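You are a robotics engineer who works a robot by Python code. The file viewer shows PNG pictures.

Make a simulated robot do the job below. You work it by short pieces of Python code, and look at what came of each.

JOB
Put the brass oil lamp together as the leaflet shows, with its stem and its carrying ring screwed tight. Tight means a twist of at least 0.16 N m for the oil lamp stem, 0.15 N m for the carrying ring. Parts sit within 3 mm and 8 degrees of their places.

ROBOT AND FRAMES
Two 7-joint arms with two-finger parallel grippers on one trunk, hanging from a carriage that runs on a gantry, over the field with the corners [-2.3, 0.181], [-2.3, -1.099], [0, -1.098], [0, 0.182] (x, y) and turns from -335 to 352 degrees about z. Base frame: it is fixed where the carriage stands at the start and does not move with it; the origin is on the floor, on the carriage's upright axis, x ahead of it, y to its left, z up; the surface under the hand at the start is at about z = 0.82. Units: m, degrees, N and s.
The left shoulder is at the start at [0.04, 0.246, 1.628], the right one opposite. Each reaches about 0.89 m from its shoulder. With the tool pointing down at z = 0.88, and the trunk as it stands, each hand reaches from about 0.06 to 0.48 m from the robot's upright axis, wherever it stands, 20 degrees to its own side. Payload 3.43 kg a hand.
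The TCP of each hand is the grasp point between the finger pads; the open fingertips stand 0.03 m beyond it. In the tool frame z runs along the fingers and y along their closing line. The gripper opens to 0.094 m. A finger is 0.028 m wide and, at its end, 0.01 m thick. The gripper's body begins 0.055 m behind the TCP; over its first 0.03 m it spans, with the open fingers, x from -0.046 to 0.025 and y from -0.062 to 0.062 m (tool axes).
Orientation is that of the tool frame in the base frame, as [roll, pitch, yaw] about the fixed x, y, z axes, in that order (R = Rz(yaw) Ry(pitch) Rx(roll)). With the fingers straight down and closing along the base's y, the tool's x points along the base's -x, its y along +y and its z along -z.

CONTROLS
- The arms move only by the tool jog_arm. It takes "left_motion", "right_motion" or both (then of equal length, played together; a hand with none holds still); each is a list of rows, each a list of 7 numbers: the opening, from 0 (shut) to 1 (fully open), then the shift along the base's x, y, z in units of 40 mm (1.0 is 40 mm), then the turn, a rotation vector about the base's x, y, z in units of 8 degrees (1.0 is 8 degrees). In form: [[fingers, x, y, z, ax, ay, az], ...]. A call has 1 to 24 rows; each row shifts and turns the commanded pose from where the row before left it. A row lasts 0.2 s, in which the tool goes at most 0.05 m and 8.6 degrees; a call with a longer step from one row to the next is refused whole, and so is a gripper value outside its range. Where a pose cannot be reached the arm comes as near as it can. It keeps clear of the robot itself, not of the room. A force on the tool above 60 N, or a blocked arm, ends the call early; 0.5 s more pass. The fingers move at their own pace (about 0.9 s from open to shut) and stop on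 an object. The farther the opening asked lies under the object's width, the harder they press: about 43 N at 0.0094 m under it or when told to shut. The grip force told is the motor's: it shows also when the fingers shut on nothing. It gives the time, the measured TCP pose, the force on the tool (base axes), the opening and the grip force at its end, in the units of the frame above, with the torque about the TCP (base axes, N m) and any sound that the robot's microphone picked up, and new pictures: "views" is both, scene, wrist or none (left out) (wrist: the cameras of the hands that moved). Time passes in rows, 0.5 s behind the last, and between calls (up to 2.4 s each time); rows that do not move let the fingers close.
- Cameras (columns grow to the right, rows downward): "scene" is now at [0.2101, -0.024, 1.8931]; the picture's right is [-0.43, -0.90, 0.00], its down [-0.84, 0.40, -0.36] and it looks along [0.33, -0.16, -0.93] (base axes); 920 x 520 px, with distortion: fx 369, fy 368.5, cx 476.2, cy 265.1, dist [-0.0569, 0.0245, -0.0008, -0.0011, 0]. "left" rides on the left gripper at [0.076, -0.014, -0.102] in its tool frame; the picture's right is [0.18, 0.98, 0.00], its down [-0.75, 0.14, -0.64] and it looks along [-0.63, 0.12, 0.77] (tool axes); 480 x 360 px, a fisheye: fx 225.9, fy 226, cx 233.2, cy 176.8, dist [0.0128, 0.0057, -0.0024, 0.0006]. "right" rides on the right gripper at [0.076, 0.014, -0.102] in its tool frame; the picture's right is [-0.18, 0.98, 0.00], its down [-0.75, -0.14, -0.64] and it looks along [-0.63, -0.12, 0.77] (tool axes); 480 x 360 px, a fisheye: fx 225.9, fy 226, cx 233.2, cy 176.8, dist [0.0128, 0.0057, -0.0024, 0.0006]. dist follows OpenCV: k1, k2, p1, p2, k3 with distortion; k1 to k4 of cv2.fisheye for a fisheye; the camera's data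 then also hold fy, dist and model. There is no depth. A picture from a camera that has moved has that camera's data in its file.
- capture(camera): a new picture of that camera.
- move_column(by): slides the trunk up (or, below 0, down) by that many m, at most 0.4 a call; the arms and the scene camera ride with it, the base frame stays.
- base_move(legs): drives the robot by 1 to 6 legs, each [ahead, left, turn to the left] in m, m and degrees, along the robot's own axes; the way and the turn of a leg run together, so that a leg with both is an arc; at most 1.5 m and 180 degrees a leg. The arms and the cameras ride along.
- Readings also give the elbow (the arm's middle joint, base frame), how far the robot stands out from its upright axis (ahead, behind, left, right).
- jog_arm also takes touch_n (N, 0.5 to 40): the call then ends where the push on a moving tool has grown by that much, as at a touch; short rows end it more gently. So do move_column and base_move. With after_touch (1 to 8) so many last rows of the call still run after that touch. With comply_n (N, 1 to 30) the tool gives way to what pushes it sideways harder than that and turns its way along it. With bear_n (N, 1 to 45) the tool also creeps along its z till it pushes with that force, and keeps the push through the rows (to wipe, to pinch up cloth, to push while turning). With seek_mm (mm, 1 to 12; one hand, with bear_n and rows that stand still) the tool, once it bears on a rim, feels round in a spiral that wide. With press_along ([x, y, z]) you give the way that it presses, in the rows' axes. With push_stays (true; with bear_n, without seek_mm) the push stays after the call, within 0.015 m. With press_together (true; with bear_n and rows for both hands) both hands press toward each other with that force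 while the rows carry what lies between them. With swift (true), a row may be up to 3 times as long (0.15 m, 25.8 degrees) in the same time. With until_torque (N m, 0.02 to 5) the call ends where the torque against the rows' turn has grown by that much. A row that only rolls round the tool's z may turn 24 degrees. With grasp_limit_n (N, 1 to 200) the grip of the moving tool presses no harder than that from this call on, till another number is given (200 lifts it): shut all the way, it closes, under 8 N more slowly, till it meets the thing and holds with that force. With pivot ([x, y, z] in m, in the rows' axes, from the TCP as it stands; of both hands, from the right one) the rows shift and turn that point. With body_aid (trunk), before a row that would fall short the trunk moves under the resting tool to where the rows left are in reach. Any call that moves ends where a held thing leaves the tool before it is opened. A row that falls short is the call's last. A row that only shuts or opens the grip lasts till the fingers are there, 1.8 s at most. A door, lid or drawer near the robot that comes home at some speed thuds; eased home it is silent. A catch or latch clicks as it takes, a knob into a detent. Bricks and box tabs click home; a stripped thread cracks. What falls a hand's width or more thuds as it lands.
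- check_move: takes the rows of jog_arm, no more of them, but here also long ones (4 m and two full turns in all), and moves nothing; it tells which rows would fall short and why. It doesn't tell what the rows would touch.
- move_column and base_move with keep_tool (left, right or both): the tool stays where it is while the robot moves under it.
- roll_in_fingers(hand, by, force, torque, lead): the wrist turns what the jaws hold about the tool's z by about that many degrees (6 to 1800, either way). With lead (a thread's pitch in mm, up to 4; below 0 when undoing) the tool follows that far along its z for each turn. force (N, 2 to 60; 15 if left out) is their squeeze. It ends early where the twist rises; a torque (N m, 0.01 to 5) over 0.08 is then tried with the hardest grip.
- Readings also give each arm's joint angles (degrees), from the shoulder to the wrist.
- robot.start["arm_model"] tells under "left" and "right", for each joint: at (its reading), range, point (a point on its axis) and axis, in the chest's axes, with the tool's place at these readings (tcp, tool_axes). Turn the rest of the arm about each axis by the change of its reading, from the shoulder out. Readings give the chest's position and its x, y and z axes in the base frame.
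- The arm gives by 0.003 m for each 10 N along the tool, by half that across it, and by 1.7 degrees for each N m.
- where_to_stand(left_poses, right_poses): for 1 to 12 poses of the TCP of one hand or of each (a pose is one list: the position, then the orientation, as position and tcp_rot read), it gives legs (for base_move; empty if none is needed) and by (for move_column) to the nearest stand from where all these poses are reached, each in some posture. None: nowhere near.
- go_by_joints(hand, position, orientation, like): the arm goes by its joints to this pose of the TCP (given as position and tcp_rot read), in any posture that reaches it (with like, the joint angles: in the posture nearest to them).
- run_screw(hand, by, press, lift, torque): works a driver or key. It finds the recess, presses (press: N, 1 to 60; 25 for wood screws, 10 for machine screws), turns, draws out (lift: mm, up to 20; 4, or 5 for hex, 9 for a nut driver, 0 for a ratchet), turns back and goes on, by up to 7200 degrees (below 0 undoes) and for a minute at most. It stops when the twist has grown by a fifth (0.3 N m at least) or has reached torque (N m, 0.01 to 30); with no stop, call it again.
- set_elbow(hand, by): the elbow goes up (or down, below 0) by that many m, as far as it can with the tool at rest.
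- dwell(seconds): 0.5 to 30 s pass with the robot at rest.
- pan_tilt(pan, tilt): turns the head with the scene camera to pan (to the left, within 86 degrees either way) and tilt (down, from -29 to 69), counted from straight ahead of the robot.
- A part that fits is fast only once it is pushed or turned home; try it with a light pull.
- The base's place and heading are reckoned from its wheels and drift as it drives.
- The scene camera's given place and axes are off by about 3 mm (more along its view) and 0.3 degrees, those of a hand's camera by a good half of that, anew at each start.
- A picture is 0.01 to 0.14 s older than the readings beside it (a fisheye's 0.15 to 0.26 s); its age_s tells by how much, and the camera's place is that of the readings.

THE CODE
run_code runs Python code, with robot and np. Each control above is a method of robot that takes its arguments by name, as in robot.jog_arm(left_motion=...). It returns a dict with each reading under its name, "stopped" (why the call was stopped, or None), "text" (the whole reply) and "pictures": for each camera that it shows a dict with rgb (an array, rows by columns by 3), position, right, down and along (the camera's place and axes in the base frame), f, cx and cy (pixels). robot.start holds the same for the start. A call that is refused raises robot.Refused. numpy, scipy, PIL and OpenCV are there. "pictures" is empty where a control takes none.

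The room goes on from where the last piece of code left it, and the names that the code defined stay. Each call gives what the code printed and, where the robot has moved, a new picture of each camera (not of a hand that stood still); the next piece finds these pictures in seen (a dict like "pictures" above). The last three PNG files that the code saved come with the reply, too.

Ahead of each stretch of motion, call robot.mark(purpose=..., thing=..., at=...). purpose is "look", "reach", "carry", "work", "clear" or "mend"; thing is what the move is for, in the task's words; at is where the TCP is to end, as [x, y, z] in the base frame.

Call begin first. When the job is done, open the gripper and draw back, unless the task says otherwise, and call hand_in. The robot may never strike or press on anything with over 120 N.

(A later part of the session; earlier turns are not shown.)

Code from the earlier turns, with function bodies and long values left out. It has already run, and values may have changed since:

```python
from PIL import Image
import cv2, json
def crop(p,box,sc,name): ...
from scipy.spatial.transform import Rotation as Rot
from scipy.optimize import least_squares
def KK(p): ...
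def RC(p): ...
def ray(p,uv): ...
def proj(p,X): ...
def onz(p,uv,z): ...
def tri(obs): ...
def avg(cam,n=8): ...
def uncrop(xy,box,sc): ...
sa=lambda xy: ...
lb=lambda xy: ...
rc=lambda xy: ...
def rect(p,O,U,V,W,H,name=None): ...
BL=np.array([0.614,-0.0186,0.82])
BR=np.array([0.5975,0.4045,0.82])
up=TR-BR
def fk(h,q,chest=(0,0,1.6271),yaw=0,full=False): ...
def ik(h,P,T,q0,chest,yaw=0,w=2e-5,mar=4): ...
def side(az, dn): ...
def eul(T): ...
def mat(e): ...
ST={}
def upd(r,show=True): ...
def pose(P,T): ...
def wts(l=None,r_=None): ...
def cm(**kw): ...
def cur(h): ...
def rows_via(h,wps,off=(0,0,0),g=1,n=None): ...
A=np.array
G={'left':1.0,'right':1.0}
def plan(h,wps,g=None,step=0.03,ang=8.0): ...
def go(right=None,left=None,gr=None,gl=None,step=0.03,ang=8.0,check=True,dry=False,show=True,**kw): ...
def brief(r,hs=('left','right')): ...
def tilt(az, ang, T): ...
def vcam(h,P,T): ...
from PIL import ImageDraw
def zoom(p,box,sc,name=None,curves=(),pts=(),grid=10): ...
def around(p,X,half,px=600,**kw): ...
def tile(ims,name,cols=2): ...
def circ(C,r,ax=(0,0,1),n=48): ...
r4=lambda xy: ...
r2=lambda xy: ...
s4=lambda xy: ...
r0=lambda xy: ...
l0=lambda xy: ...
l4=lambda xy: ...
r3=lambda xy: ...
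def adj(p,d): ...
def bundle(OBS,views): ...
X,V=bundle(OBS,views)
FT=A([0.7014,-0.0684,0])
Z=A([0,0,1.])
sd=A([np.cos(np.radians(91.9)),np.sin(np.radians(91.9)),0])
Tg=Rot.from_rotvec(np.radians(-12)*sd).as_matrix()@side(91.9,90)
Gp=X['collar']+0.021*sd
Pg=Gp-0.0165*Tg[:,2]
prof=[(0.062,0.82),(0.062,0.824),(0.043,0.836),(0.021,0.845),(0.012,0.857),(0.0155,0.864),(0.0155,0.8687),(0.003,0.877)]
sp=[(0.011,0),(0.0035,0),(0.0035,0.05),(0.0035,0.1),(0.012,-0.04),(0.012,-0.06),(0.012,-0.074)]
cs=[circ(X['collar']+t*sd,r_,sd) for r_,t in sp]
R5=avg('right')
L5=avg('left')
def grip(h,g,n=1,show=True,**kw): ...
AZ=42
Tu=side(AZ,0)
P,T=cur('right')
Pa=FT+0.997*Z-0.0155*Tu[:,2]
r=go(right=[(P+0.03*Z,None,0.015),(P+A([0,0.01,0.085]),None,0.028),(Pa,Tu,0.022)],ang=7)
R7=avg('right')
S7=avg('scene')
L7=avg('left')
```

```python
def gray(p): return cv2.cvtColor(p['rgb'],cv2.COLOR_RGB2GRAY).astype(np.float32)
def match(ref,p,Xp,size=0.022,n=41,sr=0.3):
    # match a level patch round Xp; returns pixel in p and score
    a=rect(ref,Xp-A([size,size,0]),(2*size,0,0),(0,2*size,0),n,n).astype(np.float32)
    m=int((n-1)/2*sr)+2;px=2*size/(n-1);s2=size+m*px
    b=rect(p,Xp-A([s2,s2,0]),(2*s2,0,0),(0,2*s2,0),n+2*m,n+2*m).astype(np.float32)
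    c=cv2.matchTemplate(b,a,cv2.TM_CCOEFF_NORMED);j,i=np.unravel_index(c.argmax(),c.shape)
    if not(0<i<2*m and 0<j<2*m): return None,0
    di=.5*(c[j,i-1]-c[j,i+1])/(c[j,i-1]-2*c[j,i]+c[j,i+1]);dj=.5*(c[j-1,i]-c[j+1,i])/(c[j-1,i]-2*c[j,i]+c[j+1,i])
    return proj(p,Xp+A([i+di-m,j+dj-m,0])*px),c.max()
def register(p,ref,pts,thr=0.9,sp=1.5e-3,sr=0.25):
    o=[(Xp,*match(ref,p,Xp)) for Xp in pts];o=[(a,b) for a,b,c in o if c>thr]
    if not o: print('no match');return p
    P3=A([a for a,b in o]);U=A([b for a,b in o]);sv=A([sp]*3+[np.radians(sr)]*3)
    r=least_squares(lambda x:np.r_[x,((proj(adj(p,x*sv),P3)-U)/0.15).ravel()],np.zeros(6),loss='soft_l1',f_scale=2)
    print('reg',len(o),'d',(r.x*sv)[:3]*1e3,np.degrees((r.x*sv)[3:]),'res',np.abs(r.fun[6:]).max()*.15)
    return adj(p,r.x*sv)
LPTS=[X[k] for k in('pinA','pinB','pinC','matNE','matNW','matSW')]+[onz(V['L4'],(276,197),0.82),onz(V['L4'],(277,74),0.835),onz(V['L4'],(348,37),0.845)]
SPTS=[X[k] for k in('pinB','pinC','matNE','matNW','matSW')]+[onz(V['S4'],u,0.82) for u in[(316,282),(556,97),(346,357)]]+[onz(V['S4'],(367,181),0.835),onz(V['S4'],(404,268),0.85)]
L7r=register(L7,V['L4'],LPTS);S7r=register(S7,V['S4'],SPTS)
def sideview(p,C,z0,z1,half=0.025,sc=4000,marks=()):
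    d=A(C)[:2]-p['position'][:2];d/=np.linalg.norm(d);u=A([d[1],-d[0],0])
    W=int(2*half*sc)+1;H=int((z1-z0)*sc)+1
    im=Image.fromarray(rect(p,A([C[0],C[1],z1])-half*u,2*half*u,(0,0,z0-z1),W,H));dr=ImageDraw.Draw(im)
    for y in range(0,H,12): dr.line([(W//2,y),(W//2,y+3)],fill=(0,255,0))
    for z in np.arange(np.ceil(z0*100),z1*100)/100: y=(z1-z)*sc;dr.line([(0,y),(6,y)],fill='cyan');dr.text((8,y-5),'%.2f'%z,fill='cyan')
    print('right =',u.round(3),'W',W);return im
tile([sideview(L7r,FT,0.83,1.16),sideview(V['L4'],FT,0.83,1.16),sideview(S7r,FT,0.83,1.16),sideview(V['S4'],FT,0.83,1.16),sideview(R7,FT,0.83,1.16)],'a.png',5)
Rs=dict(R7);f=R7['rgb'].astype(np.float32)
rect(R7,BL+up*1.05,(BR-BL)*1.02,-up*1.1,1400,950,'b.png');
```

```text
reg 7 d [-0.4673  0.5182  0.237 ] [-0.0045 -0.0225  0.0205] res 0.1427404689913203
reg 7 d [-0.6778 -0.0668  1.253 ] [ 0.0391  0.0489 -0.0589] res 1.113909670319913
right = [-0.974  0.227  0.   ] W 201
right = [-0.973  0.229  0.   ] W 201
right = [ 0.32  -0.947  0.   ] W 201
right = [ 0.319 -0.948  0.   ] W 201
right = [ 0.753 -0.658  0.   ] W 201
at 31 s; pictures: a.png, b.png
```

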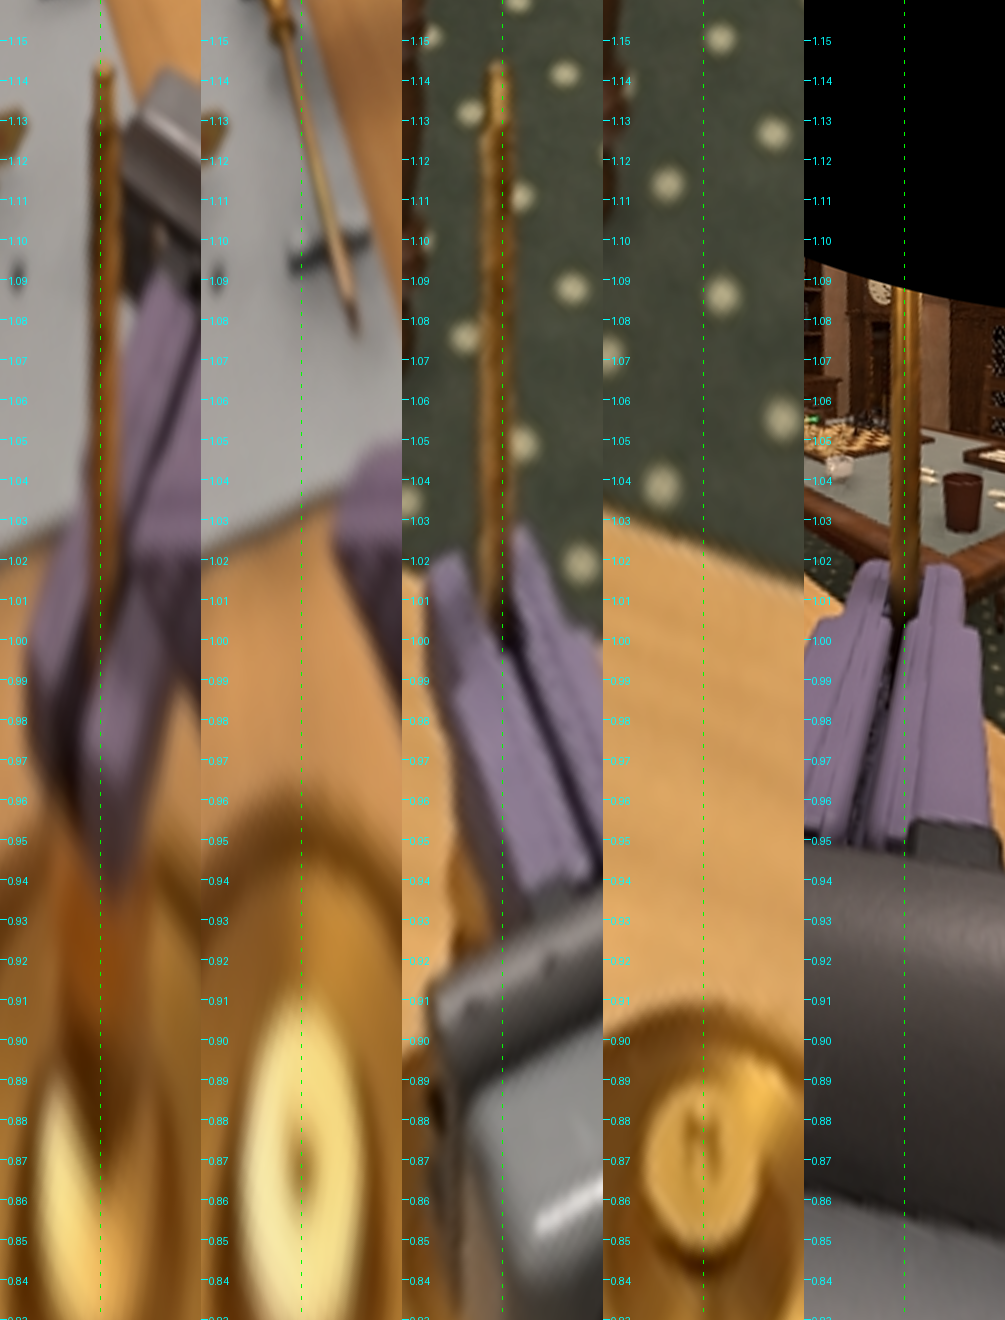

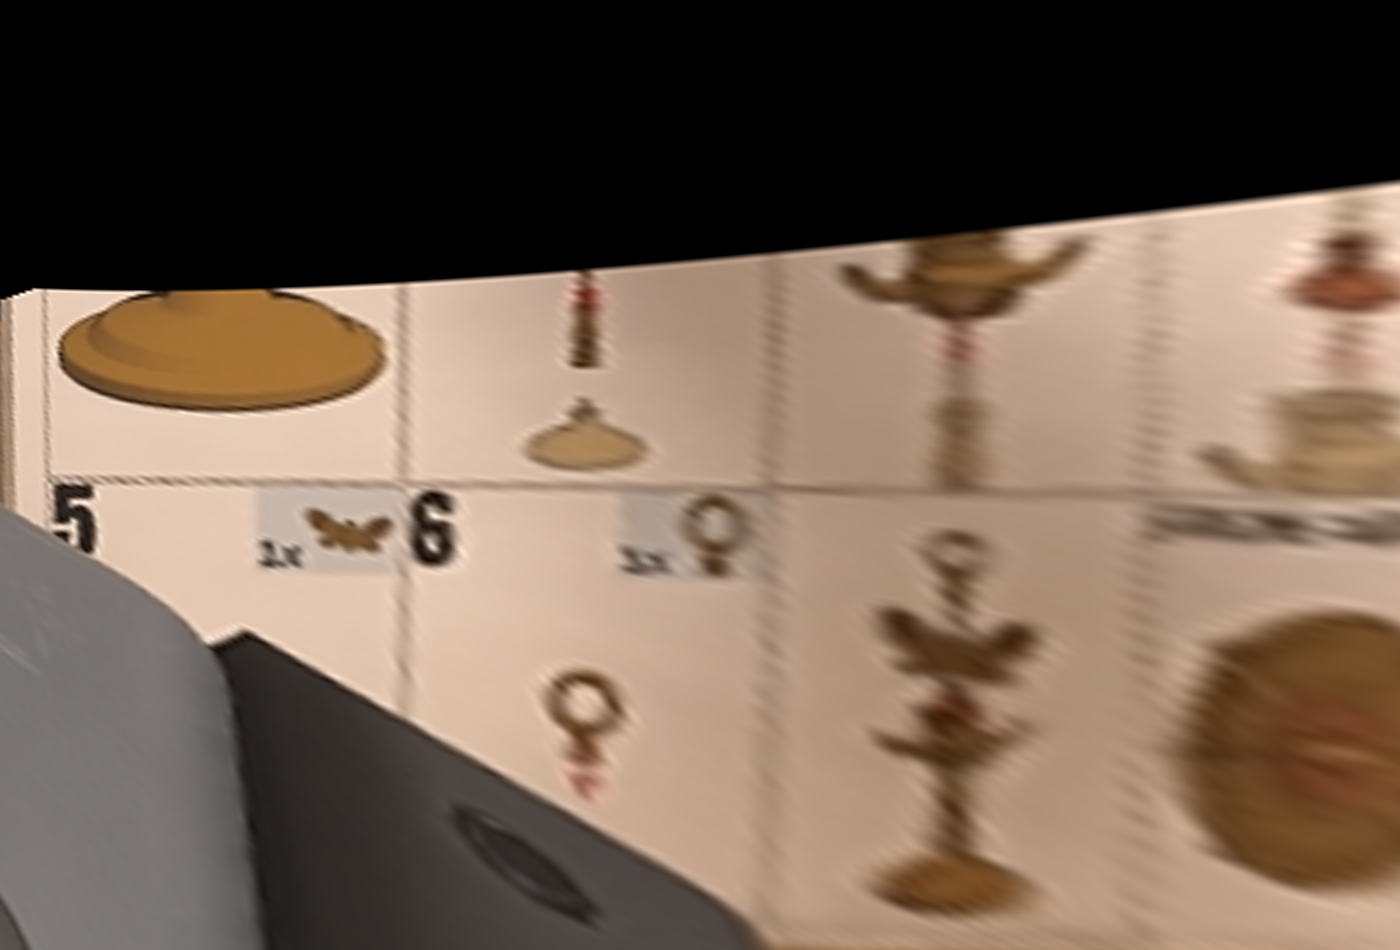

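```python
def seg(g,d,n,rv=(0,0,0)): return [[float(g),*map(float,A(d)/0.04/n),*map(float,A(rv)/8/n)]]*n
def jog(h,rows,show=True,**kw):
    r=robot.jog_arm(**{h+'_motion':rows},**kw);upd(r,False);G[h]=rows[-1][0]
    if show: brief(r,[h])
    return r
r=jog('right',seg(0,(0.0011,-0.0002,-0.02),4)+seg(0,(0,0,-0.02),16),touch_n=3)
S8=register(avg('scene'),V['S4'],SPTS);L8=register(avg('left'),V['L4'],LPTS);R8=avg('right')
tile([sideview(L8,FT,0.83,1.16),sideview(V['L4'],FT,0.83,1.16),sideview(S8,FT,0.83,1.16),sideview(R8,FT,0.83,1.16)],'a.png',5)
```

```text
clock: 34.7
right_position: [0.6899, -0.0786, 0.9666]
right_tcp_rot: [15.0, -89.9, -152.8]
right_wrist_force: [-0.1, -2.6, -3.6]
right_moment: [0.01, -0.05, 0.01]
right_finger_gap: 0.0071
right_gripper_force: 42.8
right_joint angles: [44.1, -0.6, -65.2, 48.2, 12.0, 9.4, -138.1]
right_elbow: [0.283, -0.4237, 1.0722]
right joints allow a turn about the tool's z of: [130.0, -100.0]
chest position: [-0.0013, -0.2112, 1.3046]
stopped in row 15 (right hand): the force on the tool changed by as much as was asked; the commanded pose now lies on the row's line, as far along as the tool got
stopped: stopped in row 15 (right hand): the force on the tool changed by as much as was asked; the commanded pose now lies on the row's line, as far along as the tool got
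reg 8 d [-0.4389 -0.1851  1.3966] [ 0.0512  0.0641 -0.0703] res 0.9042443997221881
reg 7 d [-0.1744  0.0996  0.3143] [0.0454 0.0279 0.0673] res 0.08430553205278102
right = [-0.973  0.229  0.   ] W 201
right = [-0.973  0.229  0.   ] W 201
right = [ 0.321 -0.947  0.   ] W 201
right = [ 0.748 -0.663  0.   ] W 201
at 35 s; pictures: scene, right, a.png
```

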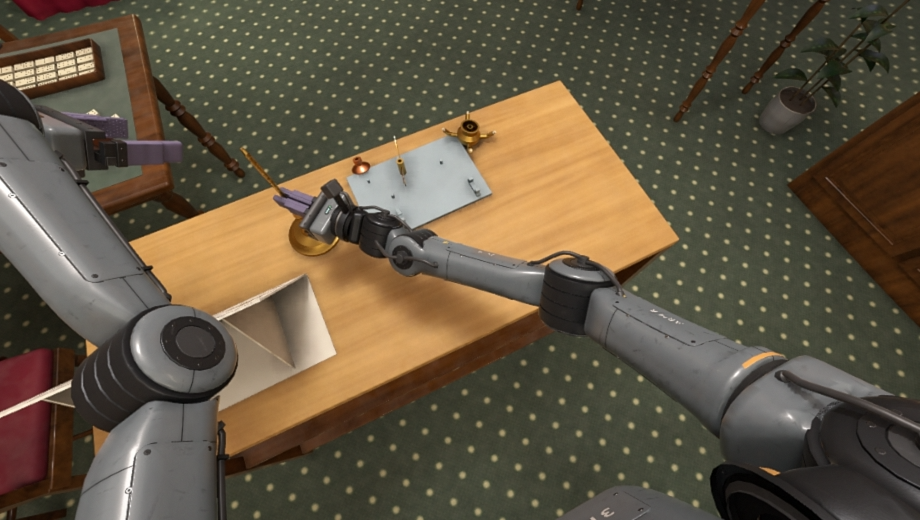

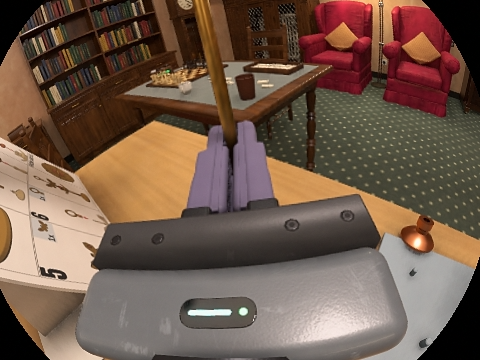

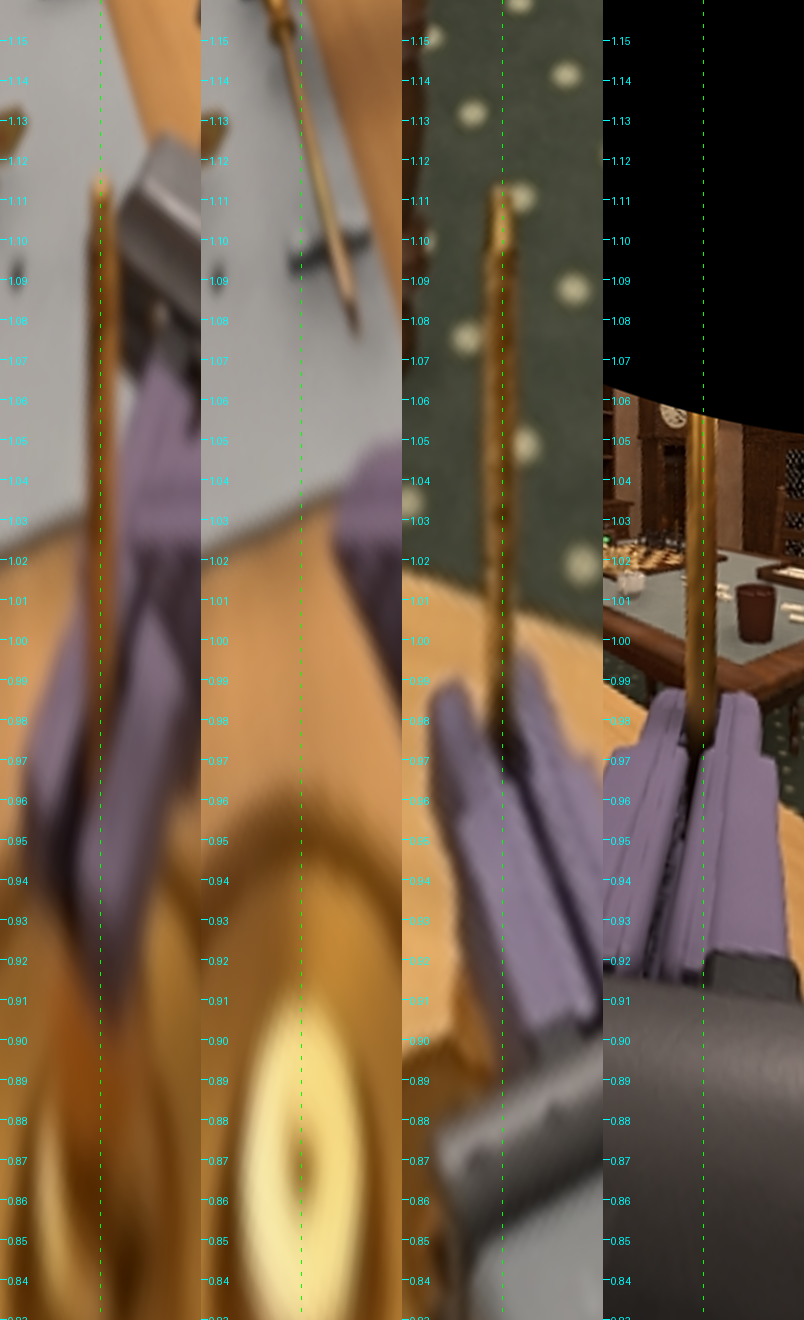

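```python
r=jog('right',seg(0,(0,-0.0003,-0.001),1)+seg(0,(0,0,-0.007),7),touch_n=5)
def force(h,t=0.6):
    r=upd(robot.dwell(seconds=t),False);print(h,r[h+'_position'],r.get(h+'_mean force'),r[h+'_moment']);return r
r=force('right');print(r['text'])
```

```text
clock: 36.0
right_position: [0.6899, -0.0786, 0.9666]
right_tcp_rot: [16.2, -89.9, -154.1]
right_wrist_force: [-0.3, -2.2, -3.6]
right_moment: [0.03, -0.08, -0.02]
right_finger_gap: 0.0071
right_gripper_force: 43.4
right_joint angles: [44.1, -0.6, -65.2, 48.2, 12.0, 9.4, -138.1]
right_elbow: [0.283, -0.4237, 1.0722]
right joints allow a turn about the tool's z of: [130.0, -100.0]
chest position: [-0.0013, -0.2112, 1.3045]
stopped in row 4 (right hand): the force on the tool changed by as much as was asked; the commanded pose now lies on the row's line, as far along as the tool got
stopped: stopped in row 4 (right hand): the force on the tool changed by as much as was asked; the commanded pose now lies on the row's line, as far along as the tool got
right [0.6899, -0.0786, 0.9666] [0.29, -1.53, -3.52] [-0.04, -0.04, -0.04]
clock: 36.6
left_position: [0.7328, 0.0524, 1.1644]
left_tcp_rot: [-179.8, -41.9, -49.9]
left_wrist_force: [-0.4, 0.1, 0.2]
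left_mean force: [0.49, -0.1, 0.26]
left_moment: [0.01, 0.0, 0.03]
left_finger_gap: 0.0939
left_gripper_force: 0.0
left_joint angles: [70.3, -4.9, 22.9, 50.8, 65.7, -102.7, 58.9]
left_elbow: [0.3667, 0.0185, 1.2158]
right_position: [0.6899, -0.0786, 0.9666]
right_tcp_rot: [16.3, -89.9, -154.1]
right_wrist_force: [-0.3, -3.0, -3.5]
right_mean force: [0.29, -1.53, -3.52]
right_moment: [-0.04, -0.04, -0.04]
right_finger_gap: 0.0071
right_gripper_force: 43.2
right_joint angles: [44.1, -0.7, -65.2, 48.2, 12.0, 9.3, -138.1]
right_elbow: [0.283, -0.4237, 1.0722]
trunk travel left (down, up): [-0.457, 0.324]
robot x, y, heading: [-0.0014, -0.2116, -0.2]
stands out: [0.796, 0.094, 0.42, 0.313]
chest position: [-0.0013, -0.2112, 1.3046]
chest axes: [[1.0, -0.0017, -0.0003], [0.0017, 1.0, -0.0003], [0.0003, 0.0003, 1.0]]
head pan, tilt: [-25.5, 68.8]
at 37 s; pictures: scene
```

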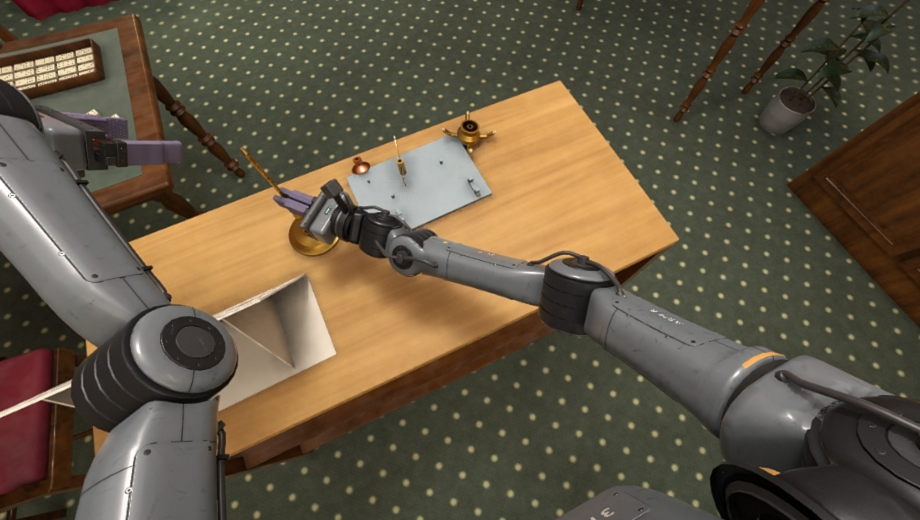

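```python
TL=side(-40,90);TOP=FT+A([-0.0005,0.0001,0])
cm(left_motion=rows_via('left',[(TOP+1.158*Z,TL),(TOP+1.085*Z,TL)]+[(TOP+1.082*Z,side(-40-20*k,90)) for k in range(1,17)],g=.3))
robot.mark(purpose='reach',thing='oil lamp stem',at=(TOP+1.085*Z).round(4).tolist())
r=go(left=[(TOP+1.158*Z,TL,0.018),(TOP+1.13*Z,TL,0.014)],gl=0.3)
L9=avg('left');S9=register(avg('scene'),V['S4'],SPTS);R9=avg('right')
P,T=cur('left')
tile([sideview(L9,P,0.95,1.2),sideview(S9,FT,0.95,1.2,half=0.04)],'a.png',5)
```

```text
every row is in reach
--
clock: 39.2
left_position: [0.7001, -0.0662, 1.1314]
left_tcp_rot: [179.6, 0.0, -39.8]
left_wrist_force: [0.3, -0.7, -0.7]
left_moment: [0.02, 0.0, -0.03]
left_finger_gap: 0.0286
left_gripper_force: 0.1
left_joint angles: [80.7, -11.5, -16.2, 19.2, 56.0, -107.5, 99.3]
left_elbow: [0.372, -0.0402, 1.2818]
left joints allow a turn about the tool's z of: [110.0, -70.0]
chest position: [-0.0016, -0.2117, 1.3043]
stopped: None
reg 7 d [-0.0672 -0.5196  0.9846] [ 0.0258  0.038  -0.0503] res 0.43925284651902535
right = [0.481 0.876 0.   ] W 201
right = [ 0.322 -0.947  0.   ] W 321
at 39 s; pictures: scene, right, left, a.png
```

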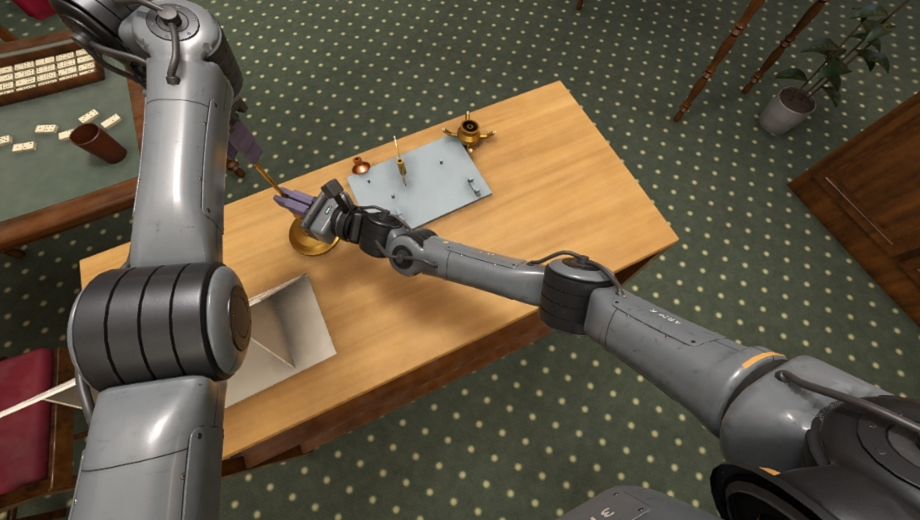

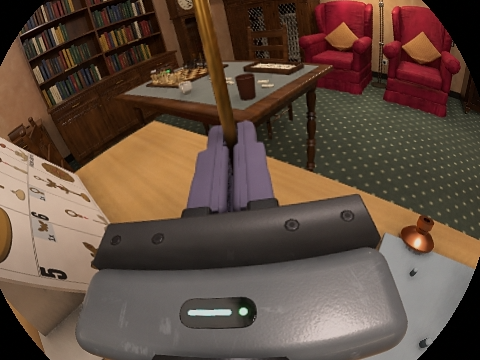

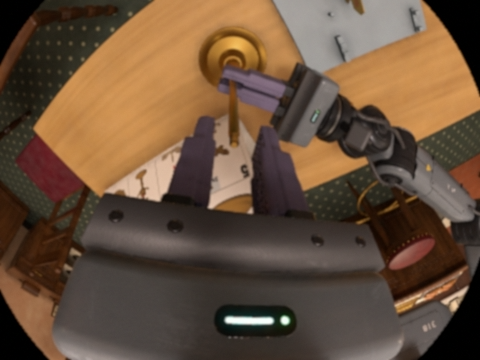

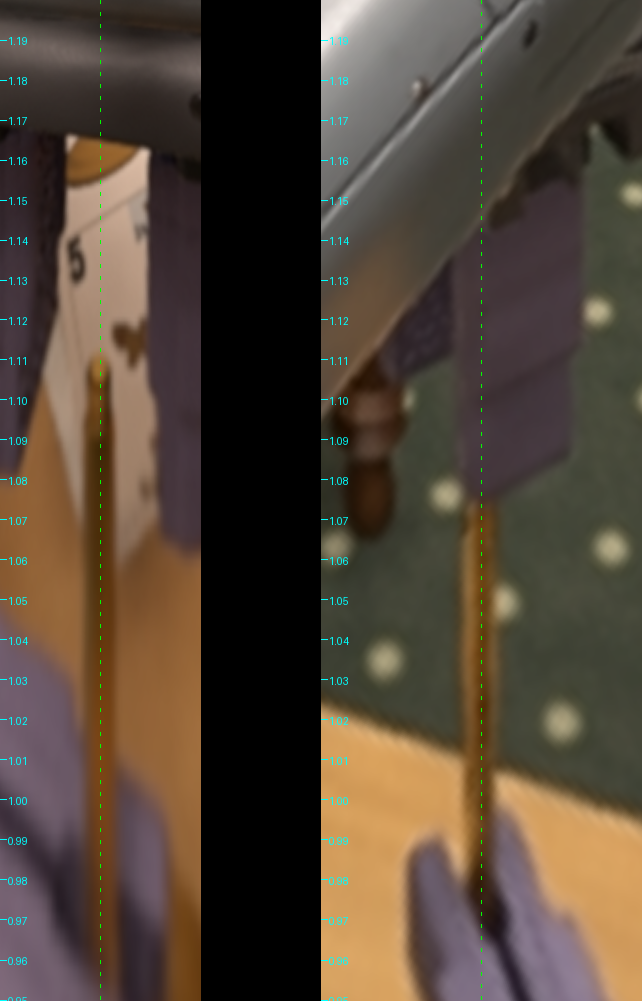

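```python
MOUNT={'scene':np.r_[A([-2.07,-0.13,1.3])*1e-3,np.radians([.0335,.133,-.015])],'right':np.r_[A([-.83,-.65,-1.31])*1e-3,np.radians([.03,.056,-.053])],'left':np.r_[A([-.1,1.57,1.02])*1e-3,np.radians([.027,.04,.018])]}
def shot(c,n=8): return adj(avg(c,n),MOUNT[c])
r=jog('left',seg(0.2,(0.0008,-0.001,-0.044),5,rv=(0.25,-0.2,0))+seg(0,(0,0,0),1))
r=force('left');print(r['right_mean force'],r['right_moment'])
L10=shot('left');P,T=cur('left')
tile([sideview(L10,P,0.95,1.15),around(L10,P,60)],'a.png',5)
```

```text
clock: 41.2
left_position: [0.7007, -0.0674, 1.0879]
left_tcp_rot: [-180.0, -0.1, -39.9]
left_wrist_force: [1.2, 0.6, -0.2]
left_moment: [0.01, -0.02, -0.01]
left_finger_gap: 0.0076
left_gripper_force: 42.9
left_joint angles: [76.3, -12.0, -13.3, 20.9, 55.7, -102.3, 100.0]
left_elbow: [0.3671, -0.042, 1.2554]
left joints allow a turn about the tool's z of: [120.0, -70.0]
chest position: [-0.0015, -0.2117, 1.3043]
stopped: None
left [0.7006, -0.0675, 1.0879] [1.92, 0.88, -0.19] [0.0, 0.01, 0.01]
[-2.7, -1.21, -2.92] [0.03, 0.02, 0.01]
right = [0.487 0.873 0.   ] W 201
box [173, 103, 293, 223] sc 5.0
at 42 s; pictures: scene, right, left, a.png
```

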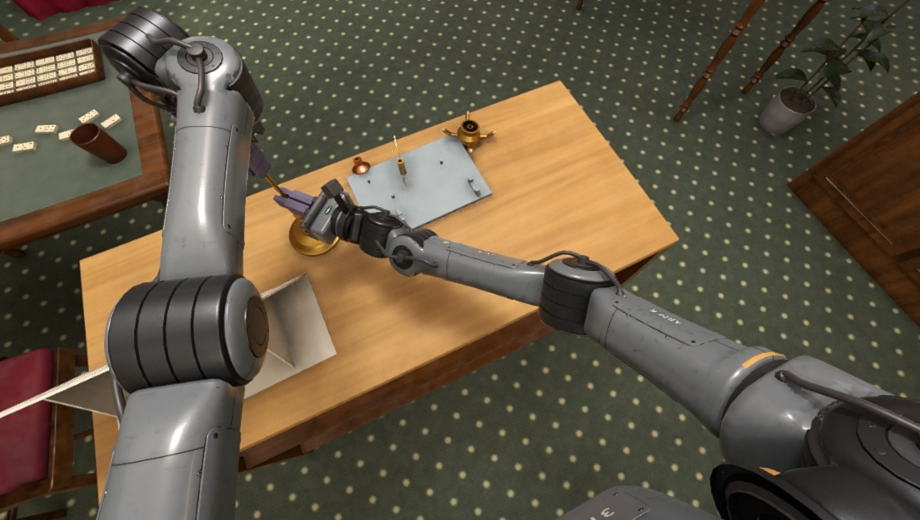

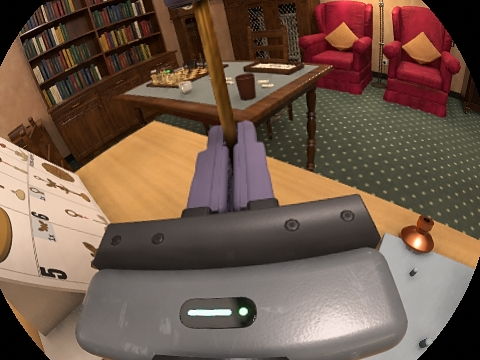

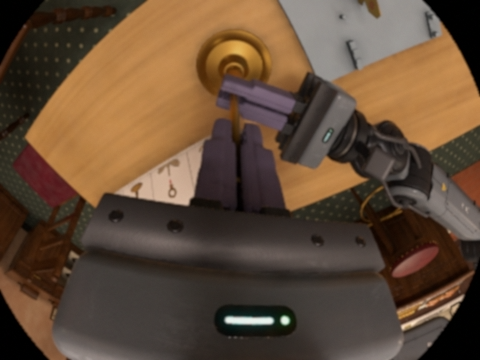

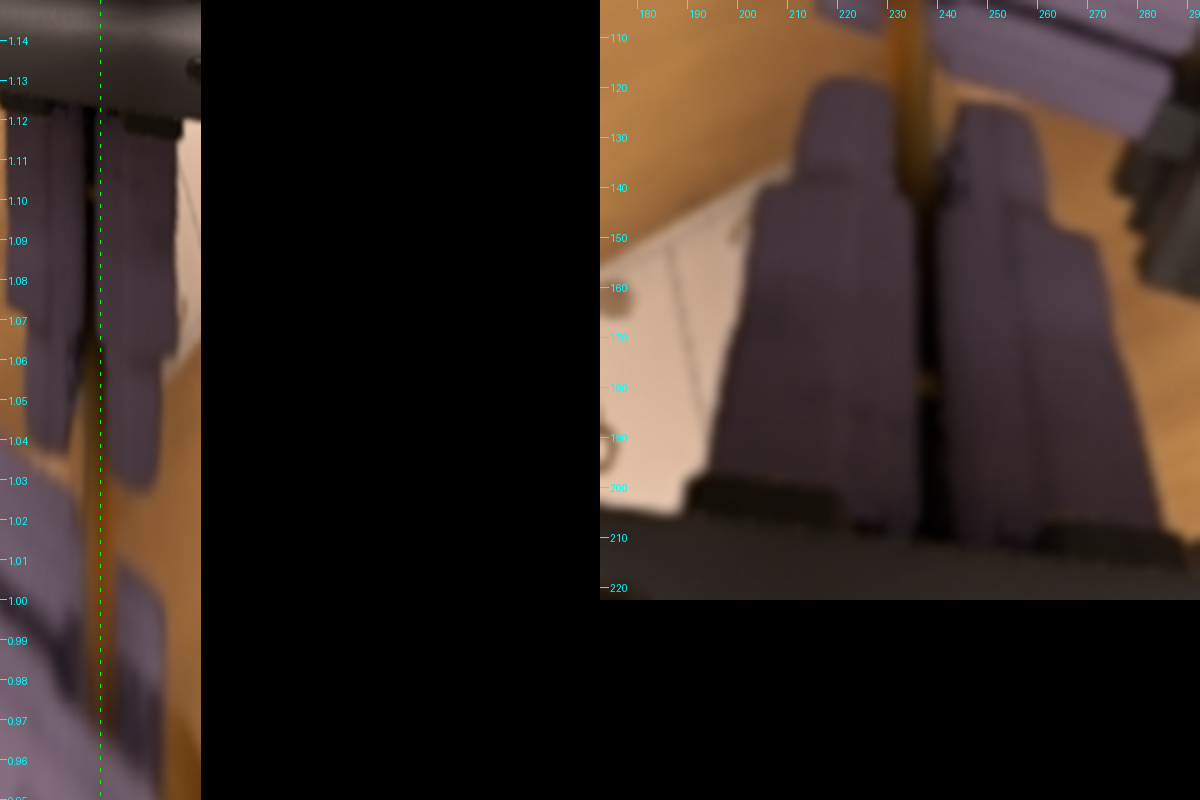

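```python
Tk=side(AZ,25);P,T=cur('right')
AXR=P+0.0155*T[:,2];AXR[2]=0;print(AXR)
Pk=AXR+0.871*Z-0.011*Tk[:,2]
robot.mark(purpose='reach',thing='oil lamp foot',at=Pk.round(4).tolist())
r=go(right=[(P,None),(Pk,Tk,0.012)],gr=0.5)
L11=shot('left');R11=shot('right');P,T=cur('right')
print(r['left_wrist_force'],r['left_position'])
prof=[(0.021,0.845),(0.015,0.864),(0.015,0.868),(0.012,0.876)]
tile([around(R11,FT+0.87*Z,70),around(R11,FT+0.87*Z,70,curves=[circ(FT+z*Z,r_) for r_,z in prof]),around(L11,FT+0.87*Z,50),sideview(R11,P+0.011*T[:,2],0.83,0.98,half=0.04)],'a.png')
```

```text
[ 0.7014 -0.0683  0.    ]
clock: 44.7
right_position: [0.6947, -0.0727, 0.8744]
right_tcp_rot: [-179.9, -65.3, 41.9]
right_wrist_force: [-0.2, 1.0, 0.3]
right_moment: [0.02, 0.01, 0.0]
right_finger_gap: 0.0472
right_gripper_force: 0.0
right_joint angles: [50.3, -6.9, -68.7, 33.1, -4.9, -1.9, -133.6]
right_elbow: [0.3023, -0.3873, 1.1017]
right joints allow a turn about the tool's z of: [120.0, -110.0]
chest position: [-0.0014, -0.2114, 1.3043]
stopped: None
[-2.7, 1.6, 0.8] [0.7009, -0.0676, 1.0879]
box [167, 90, 307, 230] sc 4.285714285714286
box [167, 90, 307, 230] sc 4.285714285714286
box [184, 21, 284, 121] sc 6.0
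right = [ 0.799 -0.601  0.   ] W 321
at 45 s; pictures: scene, right, a.png
```

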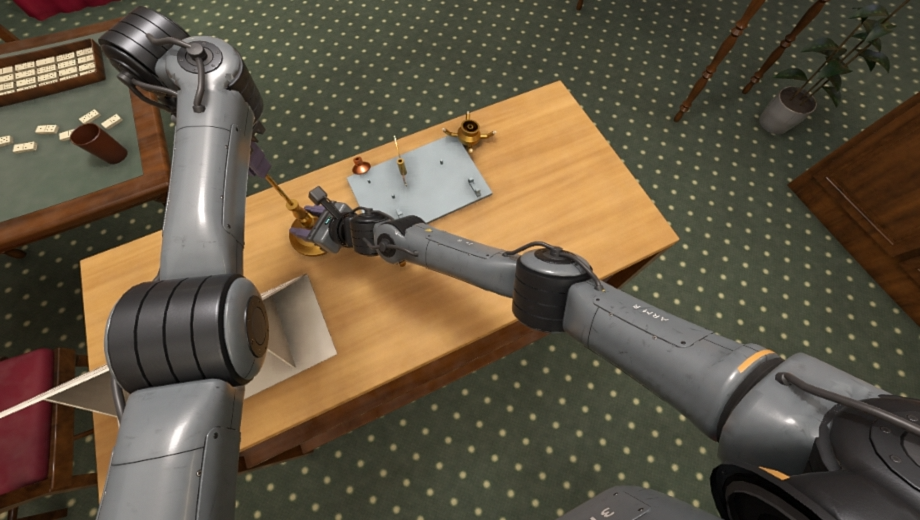

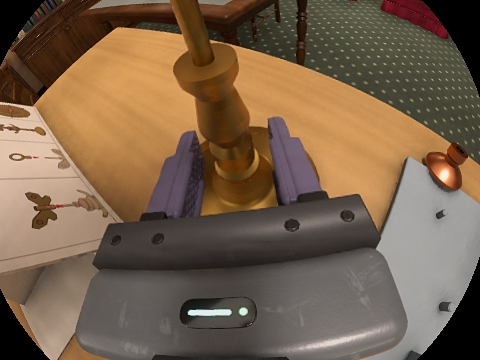

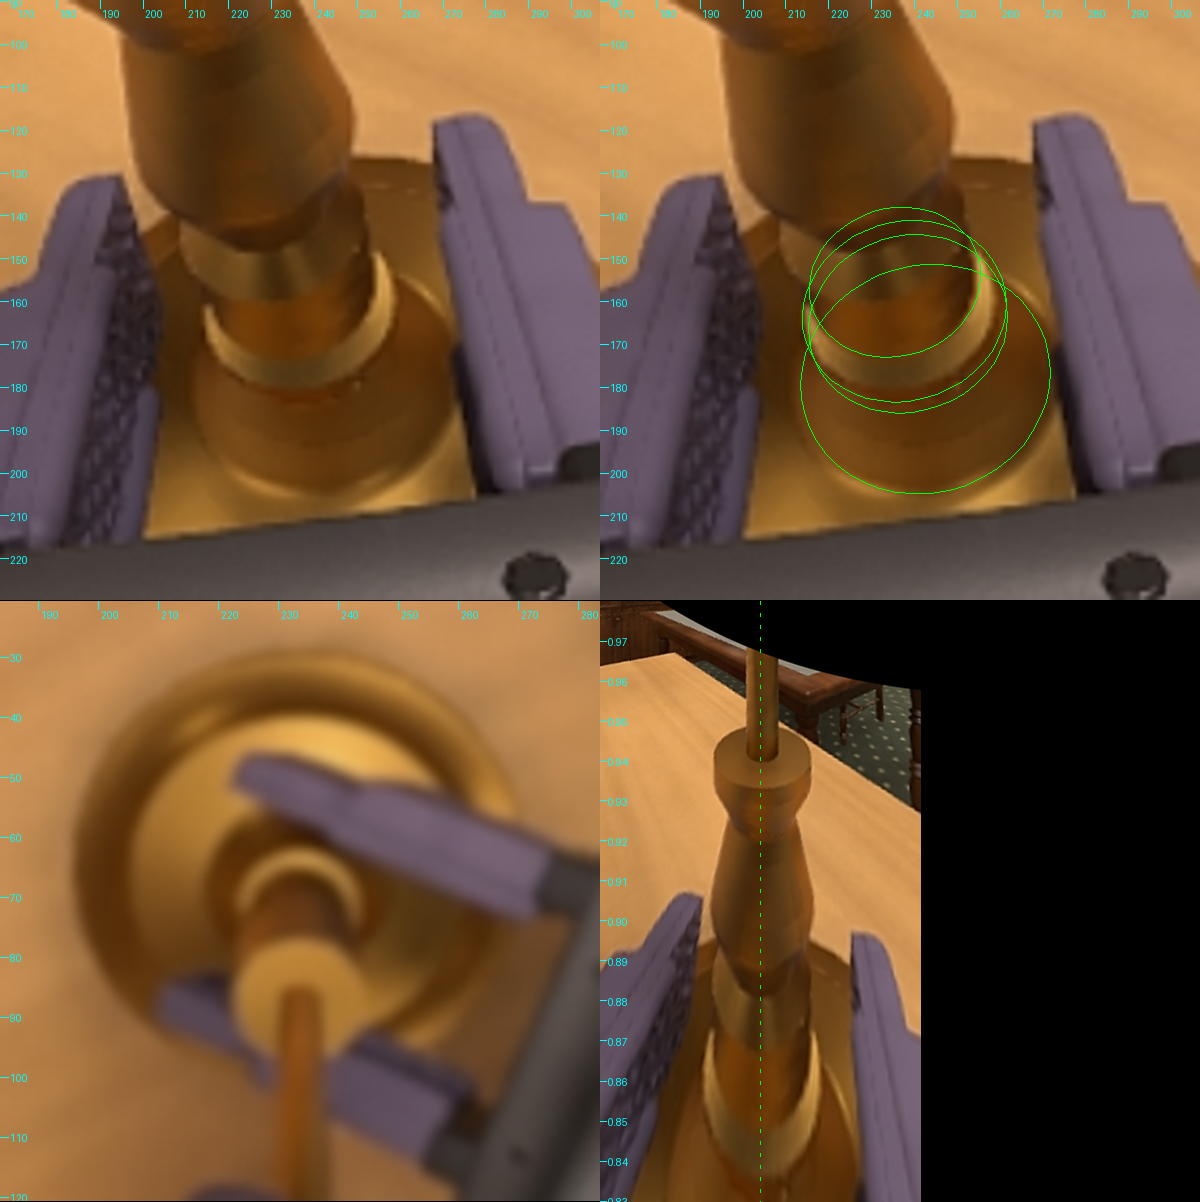

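```python
r=grip('right',0.0)
robot.mark(purpose='work',thing='oil lamp stem',at=[0.7007,-0.0675,1.08])
rows=seg(0,(0,0,0),16,rv=(0,0,-240))
cm(left_motion=rows)
r=jog('left',rows,bear_n=4,until_torque=0.15)
print(r['right_wrist_force'],r['right_moment'])
R12=shot('right')
tile([around(R11,FT+0.90*Z,100),around(R12,FT+0.90*Z,100)],'a.png')
```

```text
clock: 45.8
right_position: [0.6964, -0.0733, 0.8761]
right_tcp_rot: [179.8, -65.6, 42.4]
right_wrist_force: [1.6, 0.2, 2.9]
right_mean force: [0.2, 0.01, 2.05]
right_moment: [0.04, -0.24, 0.0]
right_finger_gap: 0.0275
right_gripper_force: 42.8
right_joint angles: [50.4, -7.0, -68.7, 33.0, -4.6, -1.7, -133.7]
right_elbow: [0.3019, -0.3865, 1.1005]
right joints allow a turn about the tool's z of: [120.0, -110.0]
chest position: [-0.0012, -0.2114, 1.3043]
stopped: None
every row is in reach
--
clock: 49.5
left_position: [0.7016, -0.0689, 1.0867]
left_tcp_rot: [180.0, 0.2, -162.6]
left_wrist_force: [-1.1, 0.0, 0.5]
left_moment: [0.06, -0.03, -0.04]
left_finger_gap: 0.0075
left_gripper_force: 42.8
left_joint angles: [64.7, -7.7, -8.1, 44.0, 12.2, -109.1, 16.4]
left_elbow: [0.3568, -0.0171, 1.1882]
left joints allow a turn about the tool's z of: [0.0, -190.0]
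chest position: [-0.0012, -0.2119, 1.3047]
stops so far: 1
stopped in row 9 (left hand): the arm was blocked (arm near the robot's body); the commanded pose is now the measured one
stopped: stopped in row 9 (left hand): the arm was blocked (arm near the robot's body); the commanded pose is now the measured one
[1.1, -0.3, -0.4] [0.1, -0.18, 0.03]
box [128, 31, 328, 231] sc 3.0
box [127, 37, 327, 237] sc 3.0
at 50 s; pictures: scene, right, left, a.png
```

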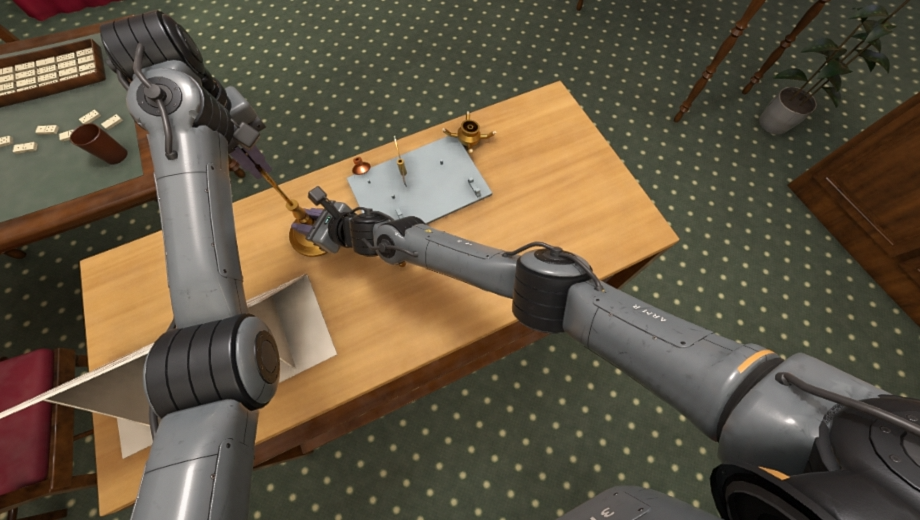

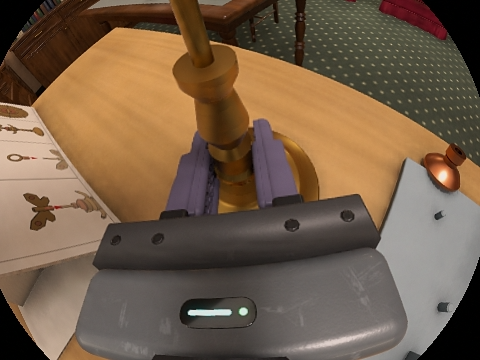

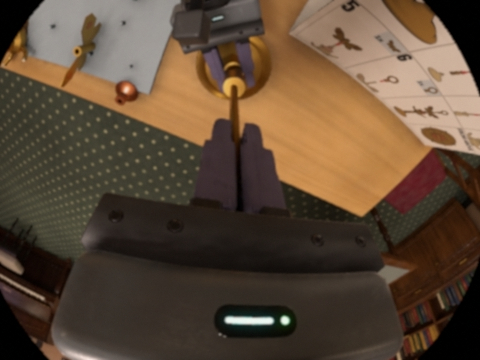

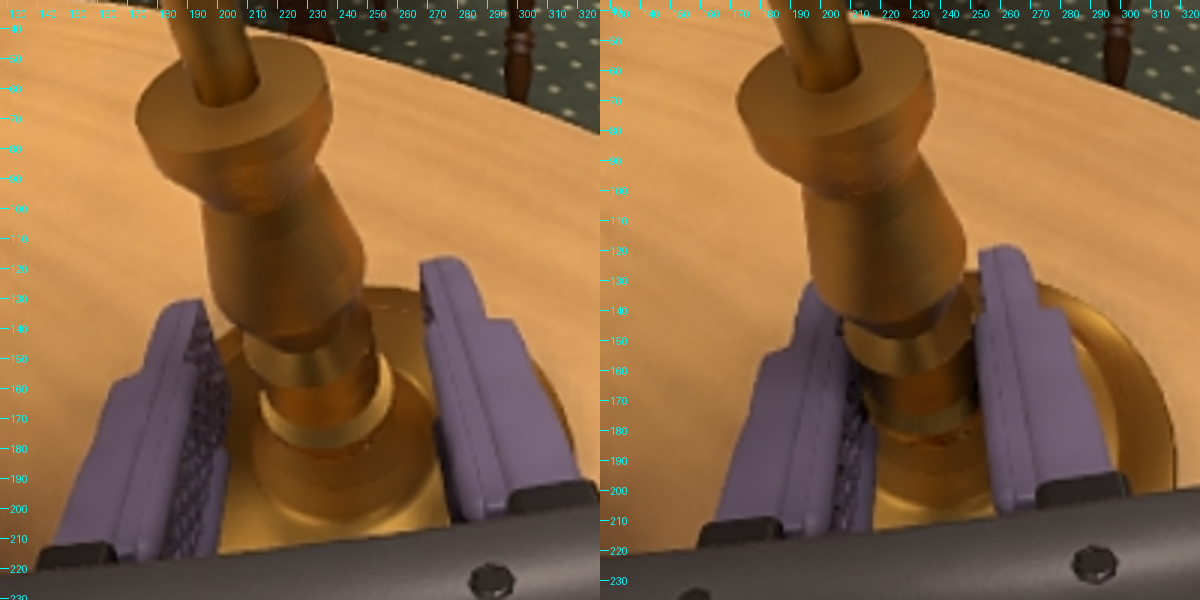

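```python
rows=seg(0.17,(0,0,0),1)+seg(0.17,(0,0,0),8,rv=(0,0,170))
cm(left_motion=rows)
r=jog('left',rows)
L13=shot('left');P,T=cur('left');R13=shot('right')
tile([sideview(L13,P,0.95,1.15),around(R13,FT+0.90*Z,100)],'a.png')
rect(L13,BL+up*1.05,(BR-BL)*1.02,-up*1.1,1000,700,'b.png');
```

```text
every row is in reach
--
clock: 52.4
left_position: [0.7015, -0.0691, 1.0863]
left_tcp_rot: [-180.0, 0.0, 7.4]
left_wrist_force: [-0.4, -0.1, 0.0]
left_moment: [-0.03, -0.03, -0.01]
left_finger_gap: 0.0163
left_gripper_force: 0.0
left_joint angles: [80.7, -13.6, -7.3, 12.4, 56.2, -96.1, 146.0]
left_elbow: [0.3689, -0.0477, 1.2834]
left joints allow a turn about the tool's z of: [160.0, -20.0]
chest position: [-0.0011, -0.212, 1.3048]
stops so far: 1
stopped: None
right = [-0.332  0.943  0.   ] W 201
box [127, 37, 327, 237] sc 3.0
at 52 s; pictures: scene, left, a.png, b.png
```

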